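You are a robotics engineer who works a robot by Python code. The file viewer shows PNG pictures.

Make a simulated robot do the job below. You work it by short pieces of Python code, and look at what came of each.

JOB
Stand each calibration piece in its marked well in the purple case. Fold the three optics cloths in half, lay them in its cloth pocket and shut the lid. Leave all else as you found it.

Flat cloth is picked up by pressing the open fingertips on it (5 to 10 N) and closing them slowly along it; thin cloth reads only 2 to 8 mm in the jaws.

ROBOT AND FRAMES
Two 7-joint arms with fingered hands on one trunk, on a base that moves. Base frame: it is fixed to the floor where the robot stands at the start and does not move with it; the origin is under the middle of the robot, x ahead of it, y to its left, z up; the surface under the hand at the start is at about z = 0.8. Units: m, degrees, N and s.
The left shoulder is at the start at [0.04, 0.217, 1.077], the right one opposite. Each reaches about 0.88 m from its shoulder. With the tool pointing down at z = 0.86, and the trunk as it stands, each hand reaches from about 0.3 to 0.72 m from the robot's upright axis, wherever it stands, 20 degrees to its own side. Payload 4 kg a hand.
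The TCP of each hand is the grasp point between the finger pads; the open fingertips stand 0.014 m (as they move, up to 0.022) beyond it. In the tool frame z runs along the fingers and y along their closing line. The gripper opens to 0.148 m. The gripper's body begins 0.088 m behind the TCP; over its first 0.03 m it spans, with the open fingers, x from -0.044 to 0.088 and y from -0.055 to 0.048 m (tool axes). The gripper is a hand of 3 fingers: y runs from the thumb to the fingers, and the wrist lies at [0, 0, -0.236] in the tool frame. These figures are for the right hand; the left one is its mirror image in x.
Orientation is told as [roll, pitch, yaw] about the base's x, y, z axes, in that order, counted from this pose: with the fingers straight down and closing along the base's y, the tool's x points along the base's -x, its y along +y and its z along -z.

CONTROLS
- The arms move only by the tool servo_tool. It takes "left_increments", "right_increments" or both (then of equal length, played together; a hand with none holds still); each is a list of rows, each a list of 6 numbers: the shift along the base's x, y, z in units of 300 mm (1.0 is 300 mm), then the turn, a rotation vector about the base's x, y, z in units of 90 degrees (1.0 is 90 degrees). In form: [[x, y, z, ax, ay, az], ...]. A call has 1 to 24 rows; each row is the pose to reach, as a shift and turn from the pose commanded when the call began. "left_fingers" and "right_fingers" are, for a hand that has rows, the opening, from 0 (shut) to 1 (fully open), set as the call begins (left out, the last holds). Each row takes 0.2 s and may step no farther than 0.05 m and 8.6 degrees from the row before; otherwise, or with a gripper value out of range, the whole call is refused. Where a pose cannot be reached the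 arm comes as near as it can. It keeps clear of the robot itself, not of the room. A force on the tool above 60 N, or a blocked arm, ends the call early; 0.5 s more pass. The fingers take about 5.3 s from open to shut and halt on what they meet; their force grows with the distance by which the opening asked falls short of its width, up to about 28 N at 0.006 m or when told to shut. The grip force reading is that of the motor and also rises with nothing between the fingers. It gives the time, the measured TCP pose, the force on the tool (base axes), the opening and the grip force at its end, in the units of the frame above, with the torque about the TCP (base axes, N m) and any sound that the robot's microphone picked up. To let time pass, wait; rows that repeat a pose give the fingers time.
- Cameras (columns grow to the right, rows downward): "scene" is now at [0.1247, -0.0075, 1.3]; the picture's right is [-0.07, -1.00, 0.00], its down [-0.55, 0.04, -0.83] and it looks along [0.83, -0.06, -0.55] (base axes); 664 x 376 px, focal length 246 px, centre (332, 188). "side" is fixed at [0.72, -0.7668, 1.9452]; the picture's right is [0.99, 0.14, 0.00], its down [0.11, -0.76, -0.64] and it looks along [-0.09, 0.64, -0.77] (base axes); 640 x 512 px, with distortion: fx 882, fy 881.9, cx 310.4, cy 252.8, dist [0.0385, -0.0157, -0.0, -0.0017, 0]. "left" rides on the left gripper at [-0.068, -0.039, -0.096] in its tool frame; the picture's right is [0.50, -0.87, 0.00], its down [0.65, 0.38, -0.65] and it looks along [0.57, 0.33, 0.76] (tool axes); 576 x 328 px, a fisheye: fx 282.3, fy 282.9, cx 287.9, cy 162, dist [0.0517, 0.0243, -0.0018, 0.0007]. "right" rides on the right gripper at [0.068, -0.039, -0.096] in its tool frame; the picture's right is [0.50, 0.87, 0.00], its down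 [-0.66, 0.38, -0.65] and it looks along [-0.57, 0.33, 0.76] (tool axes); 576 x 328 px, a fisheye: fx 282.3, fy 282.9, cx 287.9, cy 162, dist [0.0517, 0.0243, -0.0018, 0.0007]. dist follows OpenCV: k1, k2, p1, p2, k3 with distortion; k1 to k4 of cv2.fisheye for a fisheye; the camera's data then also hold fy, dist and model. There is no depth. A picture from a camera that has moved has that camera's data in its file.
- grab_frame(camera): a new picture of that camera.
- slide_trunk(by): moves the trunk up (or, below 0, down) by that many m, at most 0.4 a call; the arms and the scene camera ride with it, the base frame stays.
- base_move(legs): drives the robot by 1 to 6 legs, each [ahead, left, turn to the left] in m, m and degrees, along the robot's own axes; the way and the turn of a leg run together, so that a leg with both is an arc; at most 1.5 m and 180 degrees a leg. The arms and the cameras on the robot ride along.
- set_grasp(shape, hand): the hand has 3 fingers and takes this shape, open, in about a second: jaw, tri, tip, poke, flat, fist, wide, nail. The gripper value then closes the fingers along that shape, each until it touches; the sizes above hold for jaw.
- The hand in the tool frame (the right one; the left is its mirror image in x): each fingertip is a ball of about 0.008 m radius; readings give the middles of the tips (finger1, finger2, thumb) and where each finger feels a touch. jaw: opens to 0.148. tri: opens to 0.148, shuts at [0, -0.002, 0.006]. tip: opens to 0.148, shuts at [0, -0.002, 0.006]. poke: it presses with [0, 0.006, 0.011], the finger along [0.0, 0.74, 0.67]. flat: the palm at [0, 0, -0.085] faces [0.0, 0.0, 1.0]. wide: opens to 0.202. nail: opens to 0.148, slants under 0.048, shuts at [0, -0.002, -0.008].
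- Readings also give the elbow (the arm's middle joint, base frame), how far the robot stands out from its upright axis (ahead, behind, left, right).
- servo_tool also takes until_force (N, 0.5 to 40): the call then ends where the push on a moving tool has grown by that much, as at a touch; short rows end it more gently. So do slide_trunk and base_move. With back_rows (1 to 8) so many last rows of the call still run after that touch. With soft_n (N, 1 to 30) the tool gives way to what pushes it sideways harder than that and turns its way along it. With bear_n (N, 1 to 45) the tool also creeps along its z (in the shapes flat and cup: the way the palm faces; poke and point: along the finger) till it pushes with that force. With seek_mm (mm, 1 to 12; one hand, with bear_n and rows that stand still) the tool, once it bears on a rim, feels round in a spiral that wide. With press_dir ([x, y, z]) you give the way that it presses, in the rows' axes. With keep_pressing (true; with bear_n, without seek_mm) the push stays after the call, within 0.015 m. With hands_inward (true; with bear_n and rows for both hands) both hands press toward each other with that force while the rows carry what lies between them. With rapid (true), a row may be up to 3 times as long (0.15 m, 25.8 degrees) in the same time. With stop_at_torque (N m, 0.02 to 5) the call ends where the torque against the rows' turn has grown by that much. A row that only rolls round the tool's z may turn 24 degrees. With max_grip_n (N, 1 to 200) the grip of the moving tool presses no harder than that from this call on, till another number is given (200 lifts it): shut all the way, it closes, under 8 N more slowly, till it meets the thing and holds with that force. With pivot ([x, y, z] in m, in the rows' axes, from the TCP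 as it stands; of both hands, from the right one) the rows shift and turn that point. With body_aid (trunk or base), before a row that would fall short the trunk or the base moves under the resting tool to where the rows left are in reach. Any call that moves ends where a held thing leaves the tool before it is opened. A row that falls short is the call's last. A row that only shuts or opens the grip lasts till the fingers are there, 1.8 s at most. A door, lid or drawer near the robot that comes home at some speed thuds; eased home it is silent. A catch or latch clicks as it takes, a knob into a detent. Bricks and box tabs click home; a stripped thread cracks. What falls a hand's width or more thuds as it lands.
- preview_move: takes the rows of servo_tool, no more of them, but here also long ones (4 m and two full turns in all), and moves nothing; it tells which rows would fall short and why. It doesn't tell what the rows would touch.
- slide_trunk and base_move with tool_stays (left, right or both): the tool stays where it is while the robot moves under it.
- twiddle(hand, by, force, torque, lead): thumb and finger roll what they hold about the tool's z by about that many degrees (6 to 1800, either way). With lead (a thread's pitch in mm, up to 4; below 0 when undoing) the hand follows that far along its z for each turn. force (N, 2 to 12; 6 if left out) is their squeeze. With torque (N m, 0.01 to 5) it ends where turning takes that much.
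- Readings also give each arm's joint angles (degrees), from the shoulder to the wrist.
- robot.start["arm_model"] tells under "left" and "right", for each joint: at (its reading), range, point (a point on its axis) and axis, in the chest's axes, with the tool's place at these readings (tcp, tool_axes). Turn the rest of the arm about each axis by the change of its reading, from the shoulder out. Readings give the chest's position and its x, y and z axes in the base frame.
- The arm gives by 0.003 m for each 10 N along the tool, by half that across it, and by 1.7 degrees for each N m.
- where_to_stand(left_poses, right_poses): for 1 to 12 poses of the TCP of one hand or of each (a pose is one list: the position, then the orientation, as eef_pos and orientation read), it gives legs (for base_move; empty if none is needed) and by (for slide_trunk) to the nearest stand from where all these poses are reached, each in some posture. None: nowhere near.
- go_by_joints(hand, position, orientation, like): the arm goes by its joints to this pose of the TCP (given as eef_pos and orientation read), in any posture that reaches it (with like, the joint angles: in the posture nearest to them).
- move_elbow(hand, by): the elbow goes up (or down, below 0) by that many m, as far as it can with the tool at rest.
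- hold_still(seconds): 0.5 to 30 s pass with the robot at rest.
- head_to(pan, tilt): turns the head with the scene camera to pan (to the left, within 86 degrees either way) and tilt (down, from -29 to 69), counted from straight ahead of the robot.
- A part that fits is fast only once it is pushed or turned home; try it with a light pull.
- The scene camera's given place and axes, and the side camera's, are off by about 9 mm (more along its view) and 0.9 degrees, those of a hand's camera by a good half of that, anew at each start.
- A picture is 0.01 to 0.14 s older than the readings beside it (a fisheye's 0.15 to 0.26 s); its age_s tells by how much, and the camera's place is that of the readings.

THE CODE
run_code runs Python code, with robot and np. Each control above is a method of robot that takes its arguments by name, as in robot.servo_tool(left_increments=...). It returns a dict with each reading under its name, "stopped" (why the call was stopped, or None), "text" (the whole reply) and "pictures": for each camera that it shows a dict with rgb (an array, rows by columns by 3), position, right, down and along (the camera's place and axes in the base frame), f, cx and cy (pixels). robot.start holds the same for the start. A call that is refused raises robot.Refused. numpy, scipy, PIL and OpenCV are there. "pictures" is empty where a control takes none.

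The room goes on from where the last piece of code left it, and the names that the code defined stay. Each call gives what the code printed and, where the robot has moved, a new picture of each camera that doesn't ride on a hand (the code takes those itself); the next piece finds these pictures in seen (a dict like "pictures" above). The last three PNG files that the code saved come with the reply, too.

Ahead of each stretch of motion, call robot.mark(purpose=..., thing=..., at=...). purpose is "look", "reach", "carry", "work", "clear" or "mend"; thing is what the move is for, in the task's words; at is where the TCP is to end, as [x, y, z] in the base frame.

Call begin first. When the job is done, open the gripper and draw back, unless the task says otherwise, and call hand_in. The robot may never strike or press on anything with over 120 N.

Request:
begin()

```text
The code runs in /workdir/runs/start0.
time: 0.0
left_eef_pos: [0.526, 0.1787, 1.2106]
left_orientation: [0.0, 0.1, 0.2]
left_wrist_force: [0.0, 0.0, 0.0]
left_wrist_torque: [0.0, 0.0, 0.0]
left_finger_gap: 0.1478
left_gripper_force: 0.2
left_shape: jaw
left_fingertips: [[-0.0709, 0.0408, 0.0059], [0.0709, 0.0416, 0.0053], [0.0003, -0.0817, 0.0061]]
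left_joint angles: [138.2, 15.4, -119.5, 50.1, -101.6, 141.9, -115.0]
left_elbow: [0.29, 0.288, 1.335]
right_eef_pos: [0.3546, -0.1452, 1.2163]
right_orientation: [0.1, 0.1, 0.0]
right_wrist_force: [0.0, 0.0, 0.0]
right_wrist_torque: [0.0, 0.0, 0.0]
right_finger_gap: 0.1478
right_gripper_force: 0.0
right_shape: jaw
right_fingertips: [[0.0715, 0.0407, 0.0058], [-0.0707, 0.0417, 0.0062], [0.0, -0.0818, 0.0066]]
right_joint angles: [145.4, 30.2, -97.5, 92.2, -93.0, 137.9, 104.6]
right_elbow: [0.231, -0.374, 1.347]
trunk travel left (down, up): [-0.247, 0.259]
robot x, y, heading: [0.0024, 0.0017, 0.0]
stands out: [0.62, 0.28, 0.37, 0.44]
chest position: [0.0044, -0.0002, 1.0761]
chest axes: [[1.0, 0.0, -0.0041], [0.0, 1.0, 0.0002], [0.0041, -0.0002, 1.0]]
head pan, tilt: [-4.2, 33.2]
at 0 s; pictures: scene, side
```

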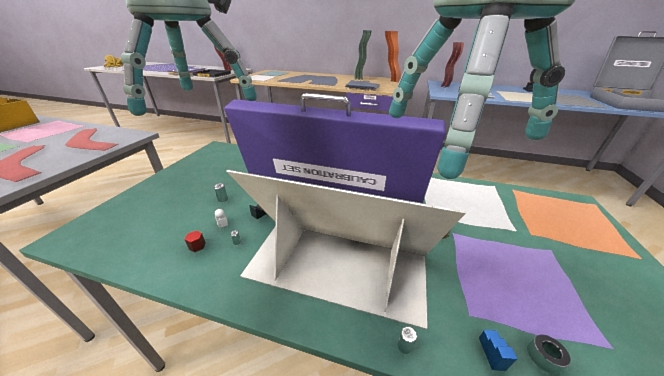

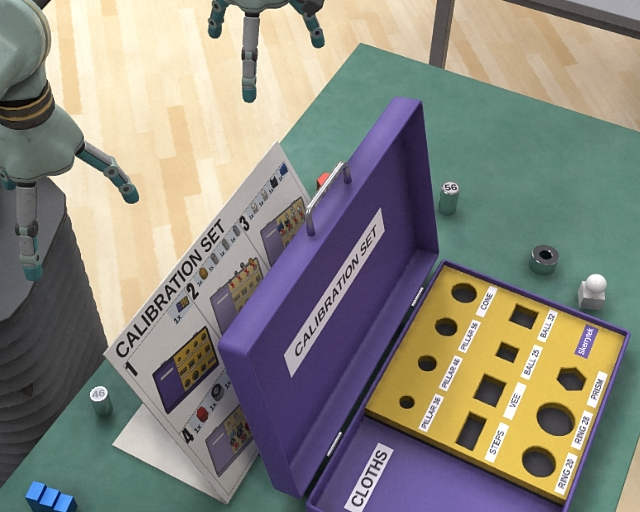

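```python
import numpy as np, cv2, json
from PIL import Image
def save(rgb,name,s=2,crop=None):
    im=rgb
    if crop is not None:
        x0,y0,x1,y1=crop; im=im[y0:y1,x0:x1]
    im=cv2.resize(np.ascontiguousarray(im),None,fx=s,fy=s,interpolation=cv2.INTER_CUBIC)
    Image.fromarray(im).save(name)
st=robot.start
print(st.keys())
print({k:(v if k!='rgb' else v.shape) for k,v in st['pictures']['scene'].items()})
print({k:(v if k!='rgb' else v.shape) for k,v in st['pictures']['side'].items()})
print(st['arm_model'])
L=robot.grab_frame(camera='left'); R=robot.grab_frame(camera='right')
print(L.keys()); print(L['text'])
save(st['pictures']['side']['rgb'],'side.png',2.5)
save(L['pictures']['left']['rgb'],'left.png',2)
save(R['pictures']['right']['rgb'],'right.png',2)
```

```text
dict_keys(['stopped', 'text', 'time', 'left_eef_pos', 'left_orientation', 'left_wrist_force', 'left_wrist_torque', 'left_finger_gap', 'left_gripper_force', 'left_shape', 'left_fingertips', 'left_joint angles', 'left_elbow', 'right_eef_pos', 'right_orientation', 'right_wrist_force', 'right_wrist_torque', 'right_finger_gap', 'right_gripper_force', 'right_shape', 'right_fingertips', 'right_joint angles', 'right_elbow', 'trunk travel left (down, up)', 'robot x, y, heading', 'stands out', 'chest position', 'chest axes', 'head pan, tilt', 'pictures', 'arm_model'])
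{'position': array([ 0.1247, -0.0075,  1.3   ]), 'right': array([-7.240e-02, -9.974e-01,  1.000e-04]), 'down': array([-0.5498,  0.0398, -0.8343]), 'along': array([ 0.8322, -0.0604, -0.5512]), 'f': 246.2, 'cx': 332.0, 'cy': 188.0, 'age_s': 0.023, 'rgb': (376, 664, 3)}
{'position': array([ 0.72  , -0.7668,  1.9452]), 'right': array([0.9899, 0.1419, 0.    ]), 'down': array([ 0.1087, -0.7579, -0.6432]), 'along': array([-0.0913,  0.6367, -0.7657]), 'f': 882.0, 'cx': 310.4, 'cy': 252.8, 'fy': 881.9, 'dist': array([ 0.0385, -0.0157, -0.    , -0.0017,  0.    ]), 'model': 'radial', 'age_s': 0.072, 'rgb': (512, 640, 3)}
{'left': {'at': [138.22, 15.35, -119.54, 50.09, -101.56, 141.93, -114.97], 'range': [[-66.0, 170.0], [-23.0, 147.0], [-147.0, 147.0], [2.0, 144.0], [-164.0, 164.0], [-164.0, 164.0], [-172.0, 172.0]], 'point': [[0.0356, 0.1466, 0.0009], [0.0356, 0.2168, 0.0009], [0.1057, 0.2458, 0.08], [0.2849, 0.2883, 0.2598], [0.3616, 0.2685, 0.3101], [0.5147, 0.179, 0.3752], [0.515, 0.1791, 0.3202]], 'axis': [[0.0, -1.0, 0.0002], [-0.7484, 0.0001, 0.6633], [-0.6396, -0.2649, -0.7216], [0.5645, 0.4752, -0.6749], [-0.8105, 0.4736, -0.3445], [-0.3711, 0.7835, 0.4984], [-0.0056, -0.0004, 1.0]], 'slides': [False, False, False, False, False, False, False], 'tcp': [0.5161, 0.1791, 0.1395], 'tool_axes': [[-1.0, -0.0035, -0.0056], [-0.0035, 1.0, 0.0004], [0.0056, 0.0004, -1.0]]}, 'right': {'at': [145.4, 30.19, -97.48, 92.25, -92.96, 137.94, 104.6], 'range': [[-66.0, 170.0], [-23.0, 147.0], [-147.0, 147.0], [2.0, 144.0], [-164.0, 164.0], [-164.0, 164.0], [-172.0, 172.0]], 'point': [[0.0356, -0.1462, 0.001], [0.0356, -0.2163, 0.001], [0.0891, -0.2714, 0.0792], [0.2255, -0.3742, 0.2718], [0.2735, -0.3104, 0.3211], [0.3433, -0.1449, 0.3796], [0.3436, -0.1449, 0.3246]], 'axis': [[0.0, -1.0, 0.0002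], [0.8254, -0.0001, -0.5645], [0.488, -0.5028, 0.7135], [-0.7814, 0.1127, 0.6138], [0.3695, 0.8761, 0.3096], [-0.215, 0.8385, -0.5006], [0.0059, 0.001, -1.0]], 'slides': [False, False, False, False, False, False, False], 'tcp': [0.3447, -0.1447, 0.1439], 'tool_axes': [[-1.0, 0.0004, -0.0059], [0.0004, 1.0, 0.001], [0.0059, 0.001, -1.0]]}}
dict_keys(['stopped', 'text', 'taken', 'pictures'])
taken
at 0 s; pictures: side.png, left.png, right.png
```

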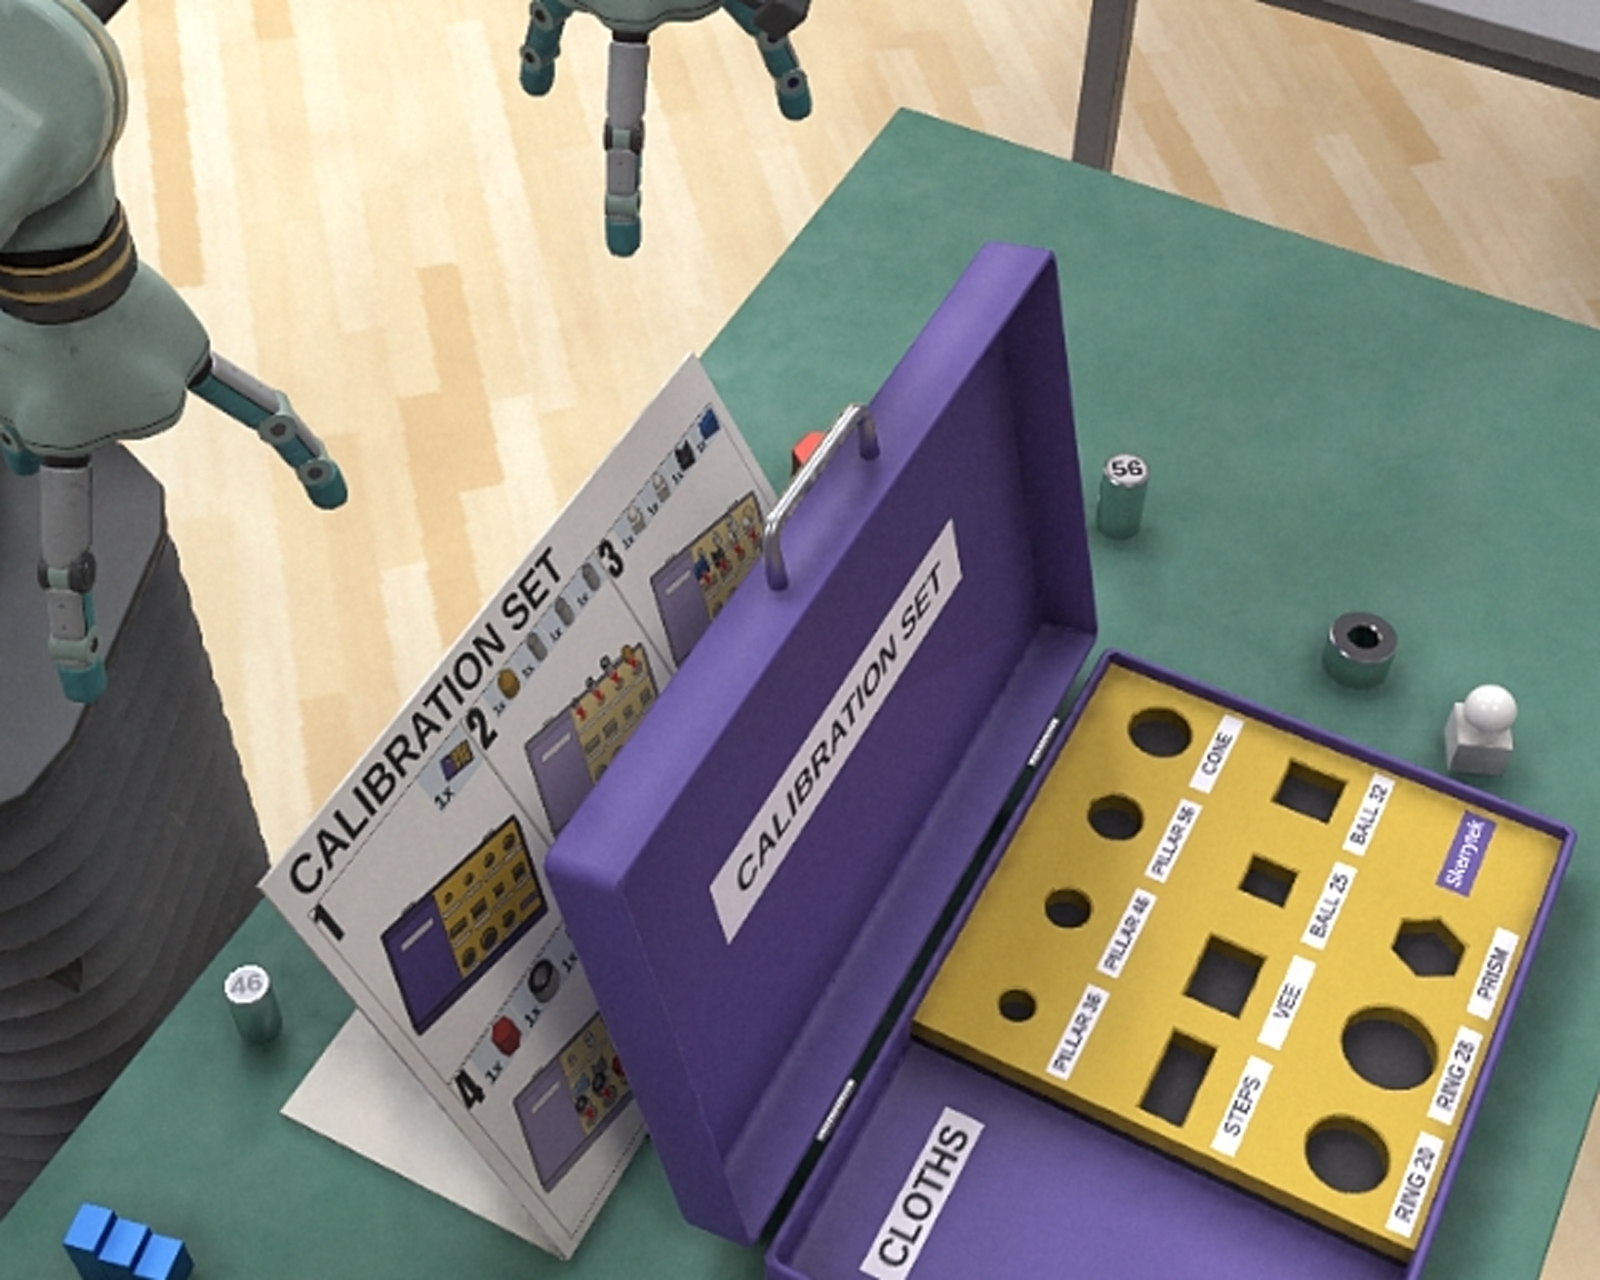

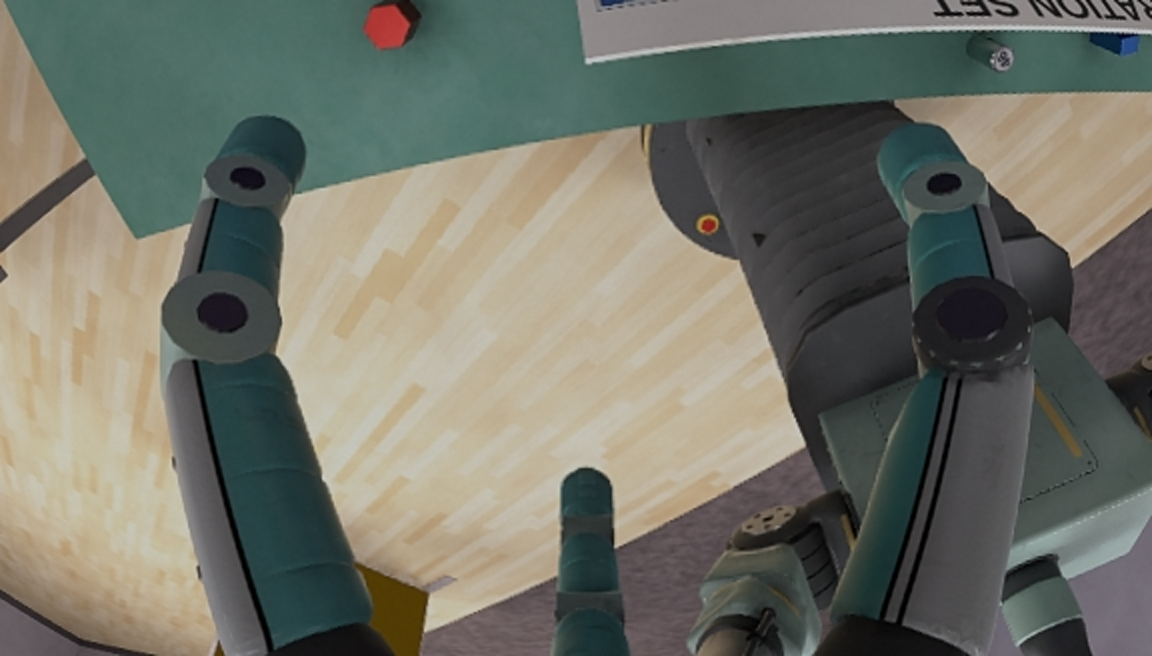

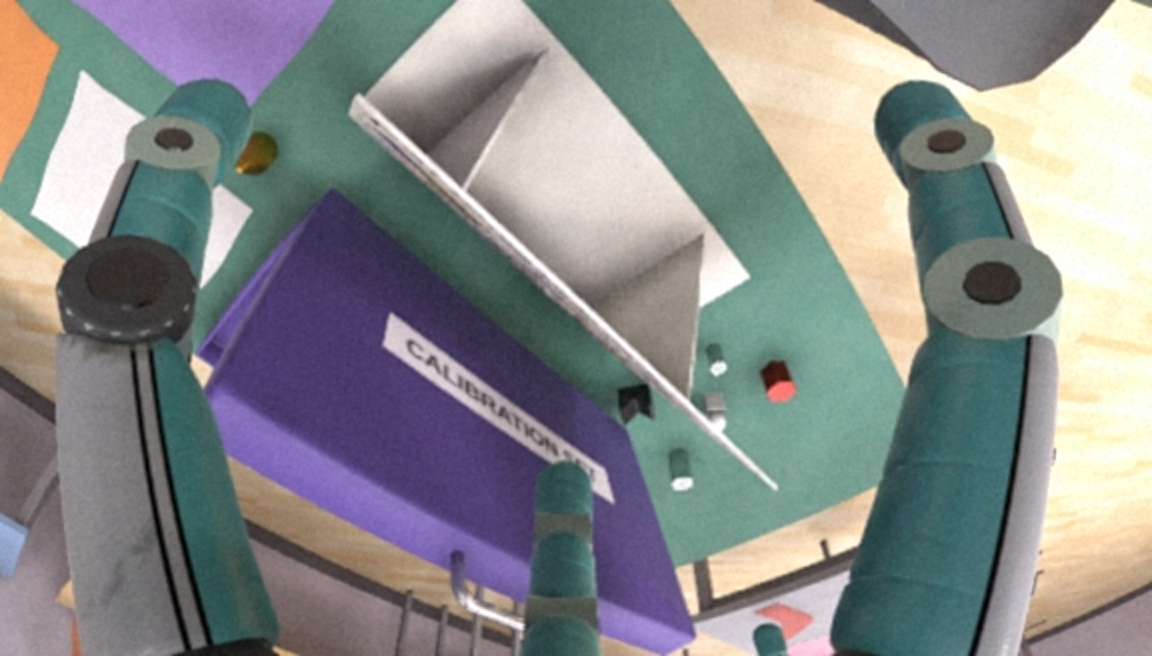

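```python
def ray(p,u,v):
    f=p['f']; fy=p.get('fy',f); K=np.array([[f,0,p['cx']],[0,fy,p['cy']],[0,0,1.]])
    m=p.get('model')
    if m is None: x,y=(u-p['cx'])/f,(v-p['cy'])/fy; d=np.array([x,y,1.])
    elif m=='radial':
        x,y=cv2.undistortPoints(np.array([[[u,v]]],float),K,np.array(p['dist']))[0,0]; d=np.array([x,y,1.])
    else:
        xd,yd=(u-p['cx'])/f,(v-p['cy'])/fy; td=np.hypot(xd,yd); k=p['dist']; t=td
        for i in range(20):
            t-=(t*(1+k[0]*t**2+k[1]*t**4+k[2]*t**6+k[3]*t**8)-td)/(1+3*k[0]*t**2+5*k[1]*t**4+7*k[2]*t**6+9*k[3]*t**8)
        d=np.array([xd/max(td,1e-9)*np.sin(t),yd/max(td,1e-9)*np.sin(t),np.cos(t)])
    w=d[0]*np.array(p['right'])+d[1]*np.array(p['down'])+d[2]*np.array(p['along'])
    return np.array(p['position'],float),w/np.linalg.norm(w)
def onz(p,u,v,z):
    o,d=ray(p,u,v); return o+d*(z-o[2])/d[2]
def proj(p,X):
    X=np.atleast_2d(X)-np.array(p['position']); c=np.stack([X@p['right'],X@p['down'],X@p['along']],1)
    f=p['f']; fy=p.get('fy',f); m=p.get('model')
    if m is None: x,y=c[:,0]/c[:,2],c[:,1]/c[:,2]
    elif m=='radial':
        x,y=c[:,0]/c[:,2],c[:,1]/c[:,2]; k=p['dist']; r2=x*x+y*y; s=1+k[0]*r2+k[1]*r2**2+k[4]*r2**3
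        x,y=x*s+2*k[2]*x*y+k[3]*(r2+2*x*x), y*s+k[2]*(r2+2*y*y)+2*k[3]*x*y
    else:
        r=np.hypot(c[:,0],c[:,1]); t=np.arctan2(r,c[:,2]); k=p['dist']; td=t*(1+k[0]*t**2+k[1]*t**4+k[2]*t**6+k[3]*t**8)
        x,y=c[:,0]/np.maximum(r,1e-9)*td,c[:,1]/np.maximum(r,1e-9)*td
    return np.stack([p['cx']+f*x,p['cy']+fy*y],1)
def tri(obs):
    A=np.zeros((3,3)); b=np.zeros(3); rs=[]
    for p,u,v in obs:
        o,d=ray(p,u,v); M=np.eye(3)-np.outer(d,d); A+=M; b+=M@o; rs.append((o,M))
    X=np.linalg.solve(A,b); return X,[np.linalg.norm(M@(X-o)) for o,M in rs]
def ortho(p,z,x0,x1,y0,y1,res=0.001):
    # picture: up = +x, left = +y
    xs=np.arange(x1,x0,-res); ys=np.arange(y1,y0,-res)
    Y,X=np.meshgrid(ys,xs); P=np.stack([X.ravel(),Y.ravel(),np.full(X.size,z)],1)
    uv=proj(p,P).astype(np.float32)
    bad=((P-np.array(p['position']))@p['along'])<0.01
    uv[bad]=-10
    return cv2.remap(p['rgb'],uv[:,0].reshape(X.shape),uv[:,1].reshape(X.shape),cv2.INTER_CUBIC)
def grid(im,x0,x1,y0,y1,res,step=0.1):
    im=im.copy()
    for x in np.arange(np.ceil(x0/step)*step,x1,step):
        r=int((x1-x)/res); cv2.line(im,(0,r),(im.shape[1],r),(255,255,0),1); cv2.putText(im,'%.2f'%x,(2,r-2),0,0.45,(255,255,0),1)
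    for y in np.arange(np.ceil(y0/step)*step,y1,step):
        c=int((y1-y)/res); cv2.line(im,(c,0),(c,im.shape[0]),(255,255,0),1); cv2.putText(im,'%.2f'%y,(c+2,12),0,0.45,(255,255,0),1)
    return im
np.set_printoptions(precision=4,suppress=True,linewidth=150)
S0=st['pictures']['scene']; D0=st['pictures']['side']; L0=L['pictures']['left']; R0=R['pictures']['right']
print({k:(v if k!='rgb' else v.shape) for k,v in L0.items()})
a=(0.0,1.4,-1.0,0.9)
Image.fromarray(grid(ortho(S0,0.8,*a,0.0015),*a,0.0015)).save('o1.png')
Image.fromarray(grid(ortho(D0,0.8,*a,0.0015),*a,0.0015)).save('o2.png')
save(S0['rgb'],'scene.png',2.5)
print(tri([(S0,213,141.5),(D0,360.5,43)]))
print(tri([(S0,220,186),(D0,450,187.5)]))
print(tri([(S0,408.5,334),(D0,99,393.5)]))
```

```text
{'position': array([0.5951, 0.1394, 1.3065]), 'right': array([-0.4974, -0.8676, -0.0005]), 'down': array([-0.6549,  0.3751,  0.6561]), 'along': array([-0.5689,  0.3266, -0.7547]), 'f': 282.3, 'cx': 287.9, 'cy': 162.0, 'fy': 282.9, 'dist': array([ 0.0517,  0.0243, -0.0018,  0.0007]), 'model': 'fisheye', 'age_s': 0.183, 'rgb': (328, 576, 3)}
(array([0.6399, 0.2411, 1.133 ]), [np.float64(0.05069321230168872), np.float64(0.05069321230168896)])
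(array([0.8055, 0.3002, 0.8738]), [np.float64(6.72932413501155e-05), np.float64(6.729324135005918e-05)])
(array([ 0.3305, -0.1575,  0.8516]), [np.float64(0.0020350550719149315), np.float64(0.002035055071914852)])
at 0 s; pictures: o1.png, o2.png, scene.png
```

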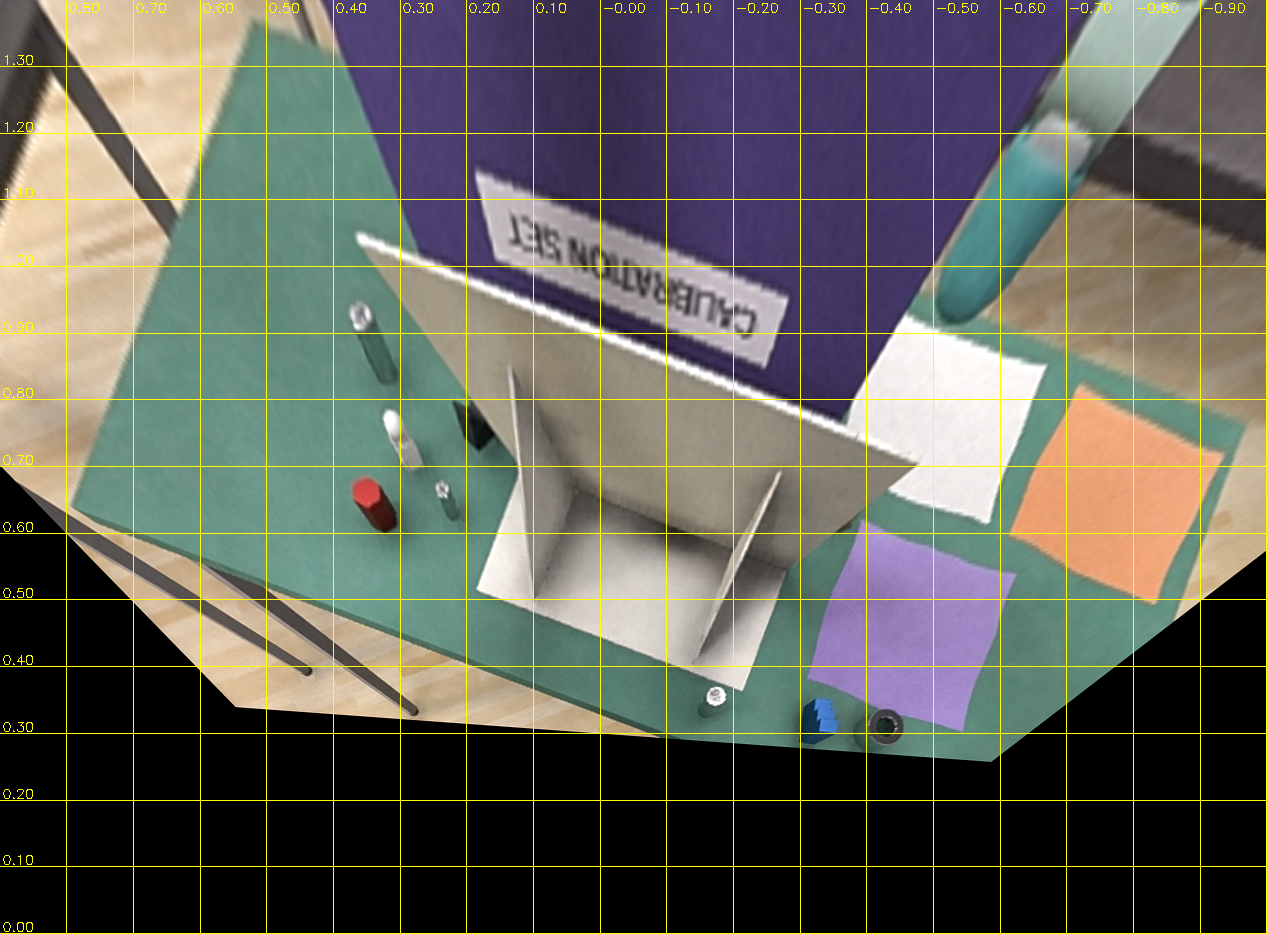

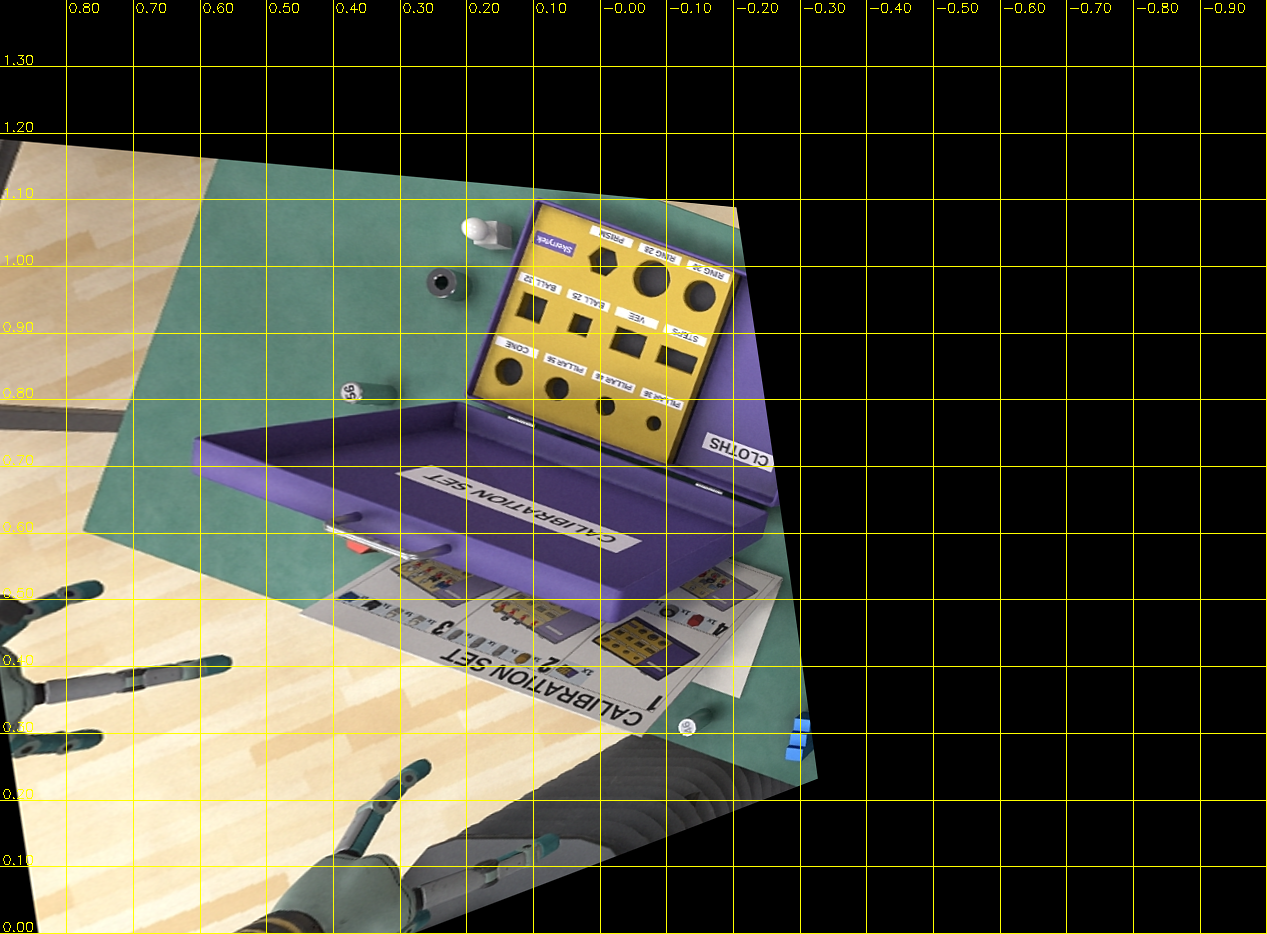

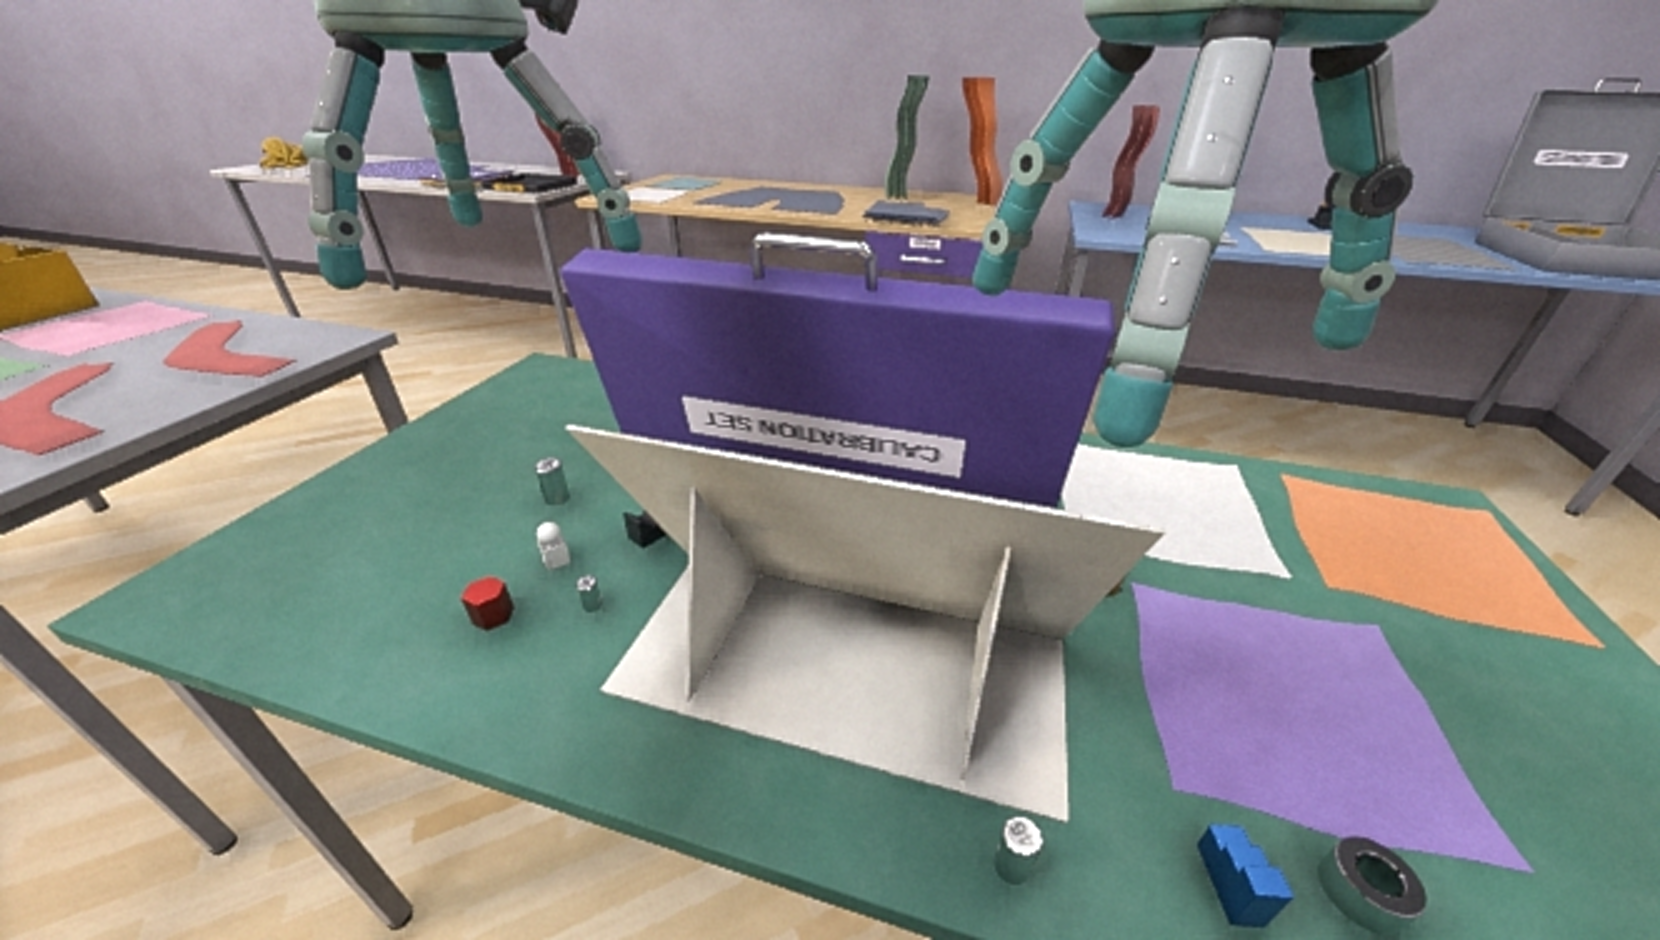

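```python
a=(-0.5,4.0,-3.0,3.0)
Image.fromarray(grid(ortho(S0,0.0,*a,0.005),*a,0.005,0.5)).save('o1.png')
Image.fromarray(grid(ortho(S0,0.8,*a,0.005),*a,0.005,0.5)).save('o2.png')
save(D0['rgb'],'card.png',5,(90,130,330,512))
```

```text
at 0 s; pictures: o1.png, o2.png, card.png
```

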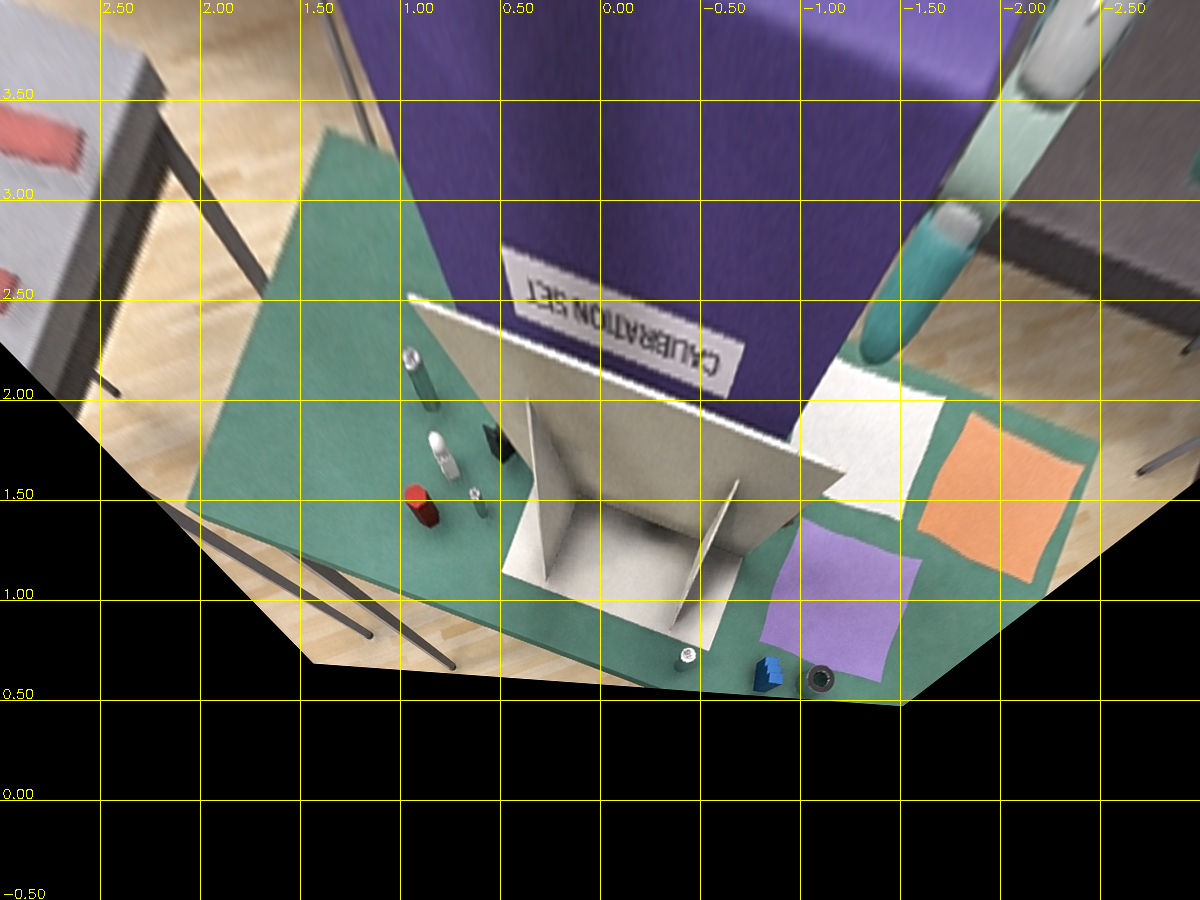

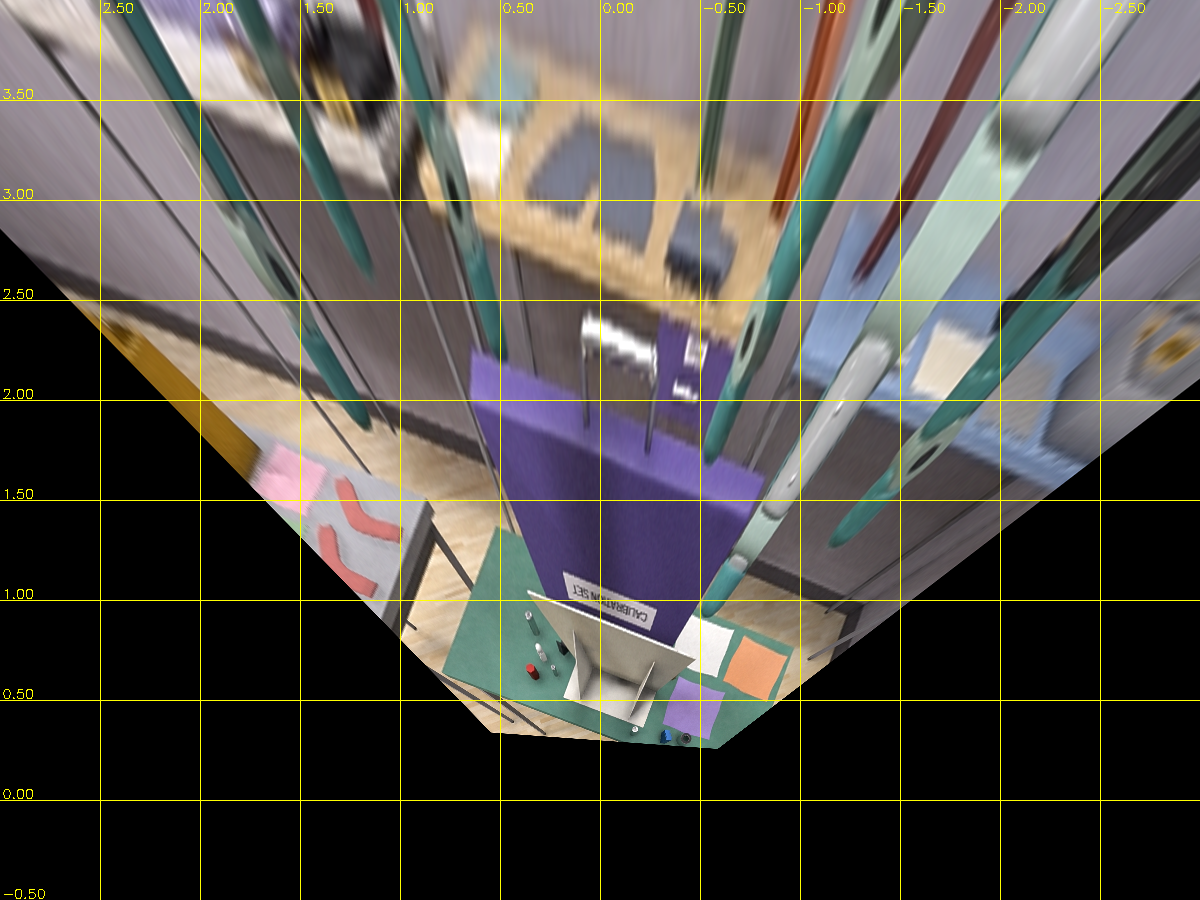

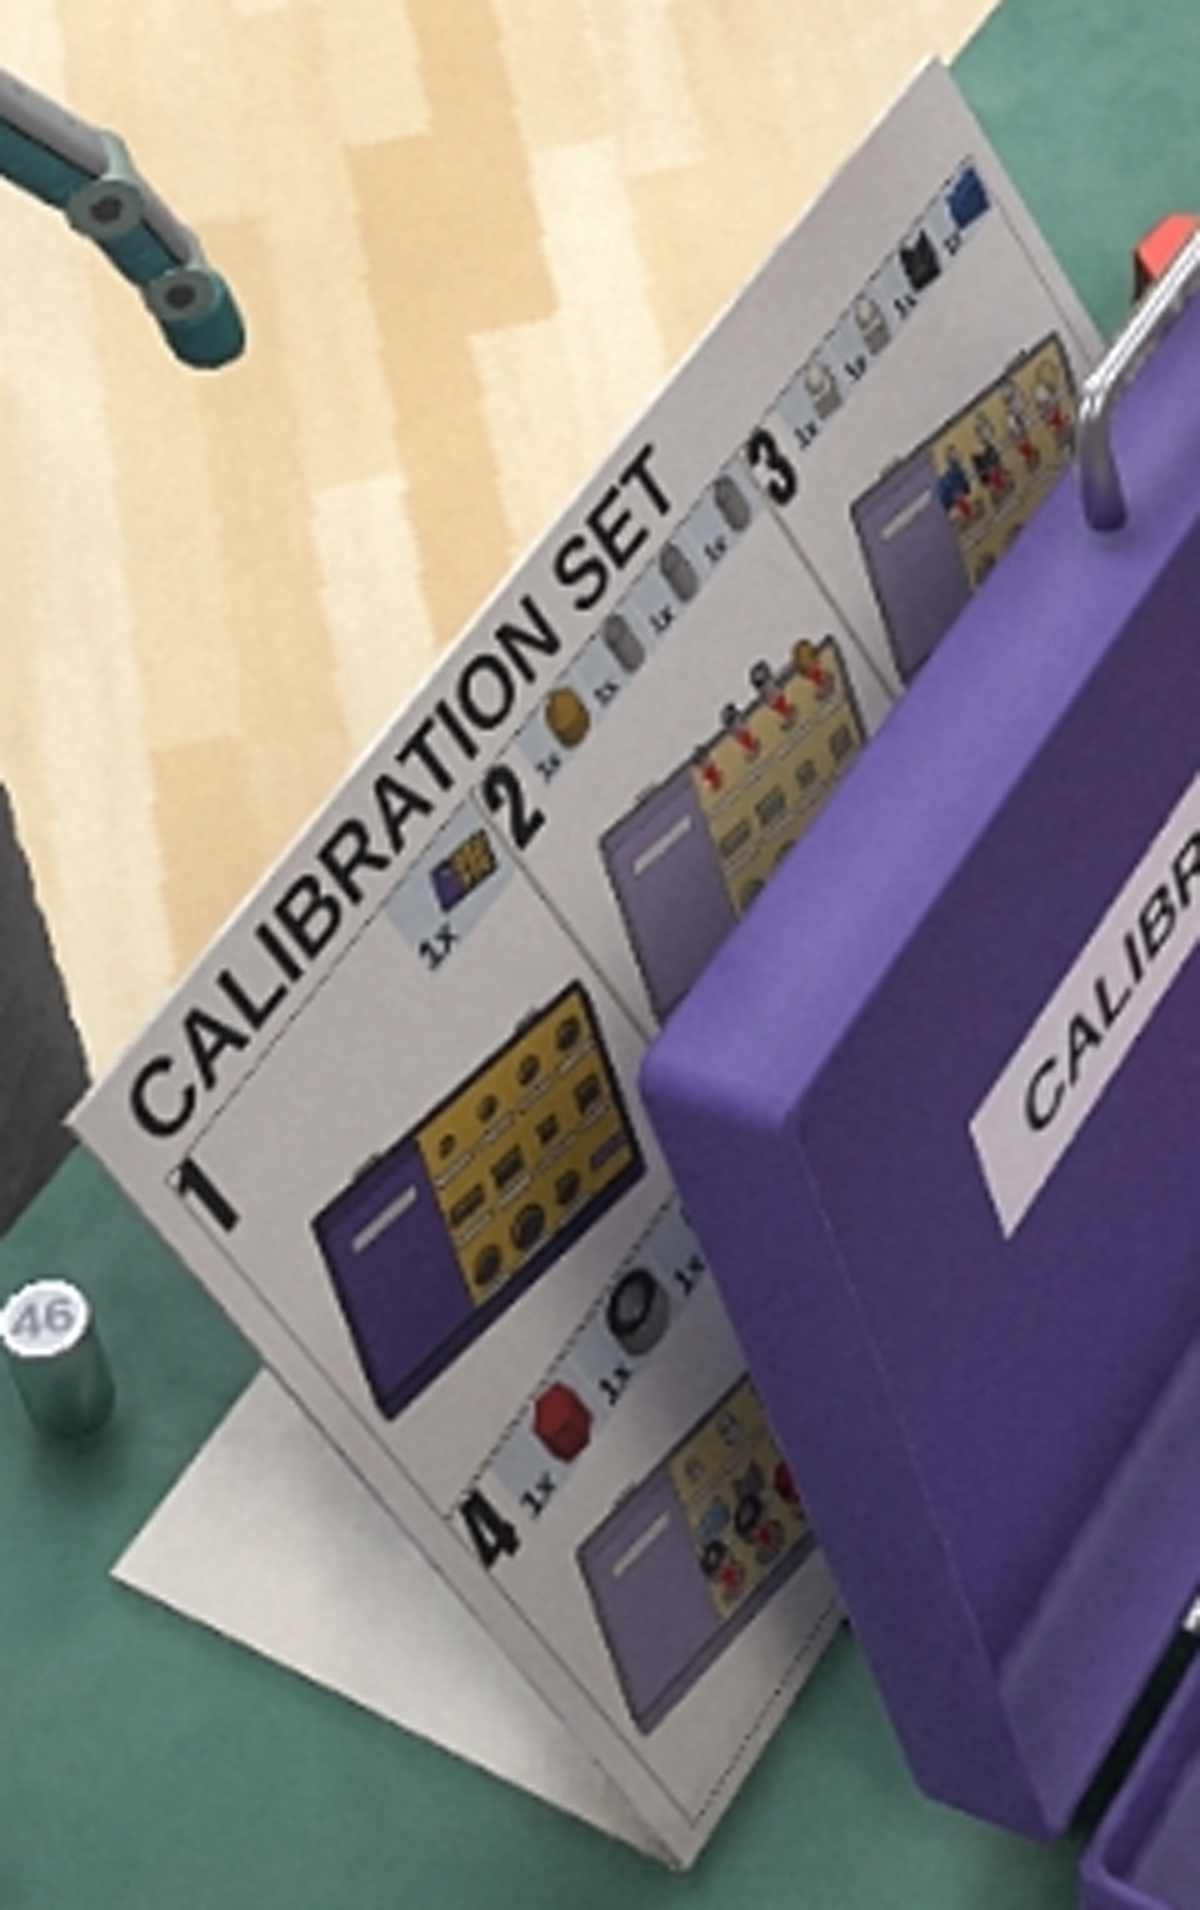

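```python
robot.mark(purpose='look',thing='way round the table to the purple case',at=[0.355,-0.145,1.216])
r=robot.head_to(pan=-75,tilt=35)
print(r['text'])
S1=robot.grab_frame(camera='scene')['pictures']['scene']
a=(-2,3.0,-4.0,1.0)
Image.fromarray(grid(ortho(S1,0.8,*a,0.005),*a,0.005,0.5)).save('o2.png')
Image.fromarray(grid(ortho(S1,0.0,*a,0.005),*a,0.005,0.5)).save('o1.png')
save(S1['rgb'],'scene.png',2.5)
```

```text
time: 1.8
left_eef_pos: [0.5258, 0.1785, 1.2107]
left_orientation: [0.1, 0.2, 0.2]
left_wrist_force: [0.0, -0.1, -0.1]
left_wrist_torque: [0.03, -0.01, -0.01]
left_finger_gap: 0.1478
left_gripper_force: 0.0
left_shape: jaw
left_fingertips: [[-0.0709, 0.0408, 0.0059], [0.0709, 0.0416, 0.0053], [0.0003, -0.0817, 0.0061]]
left_joint angles: [138.2, 15.3, -119.6, 50.0, -101.6, 142.1, -115.1]
left_elbow: [0.29, 0.288, 1.335]
right_eef_pos: [0.3545, -0.1454, 1.2162]
right_orientation: [0.1, 0.2, 0.0]
right_wrist_force: [0.0, -0.1, 0.1]
right_wrist_torque: [0.02, 0.0, 0.0]
right_finger_gap: 0.1478
right_gripper_force: 0.1
right_shape: jaw
right_fingertips: [[0.0715, 0.0407, 0.0058], [-0.0707, 0.0417, 0.0062], [0.0, -0.0818, 0.0066]]
right_joint angles: [145.4, 30.2, -97.5, 92.2, -92.9, 138.0, 104.6]
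right_elbow: [0.231, -0.375, 1.347]
trunk travel left (down, up): [-0.247, 0.259]
robot x, y, heading: [0.0024, 0.0017, 0.0]
stands out: [0.62, 0.28, 0.37, 0.44]
chest position: [0.0044, -0.0003, 1.0761]
chest axes: [[1.0, 0.0, -0.0041], [0.0, 1.0, 0.0003], [0.0041, -0.0003, 1.0]]
head pan, tilt: [-75.0, 35.1]
at 2 s; pictures: scene, side, o2.png, o1.png, scene.png
```

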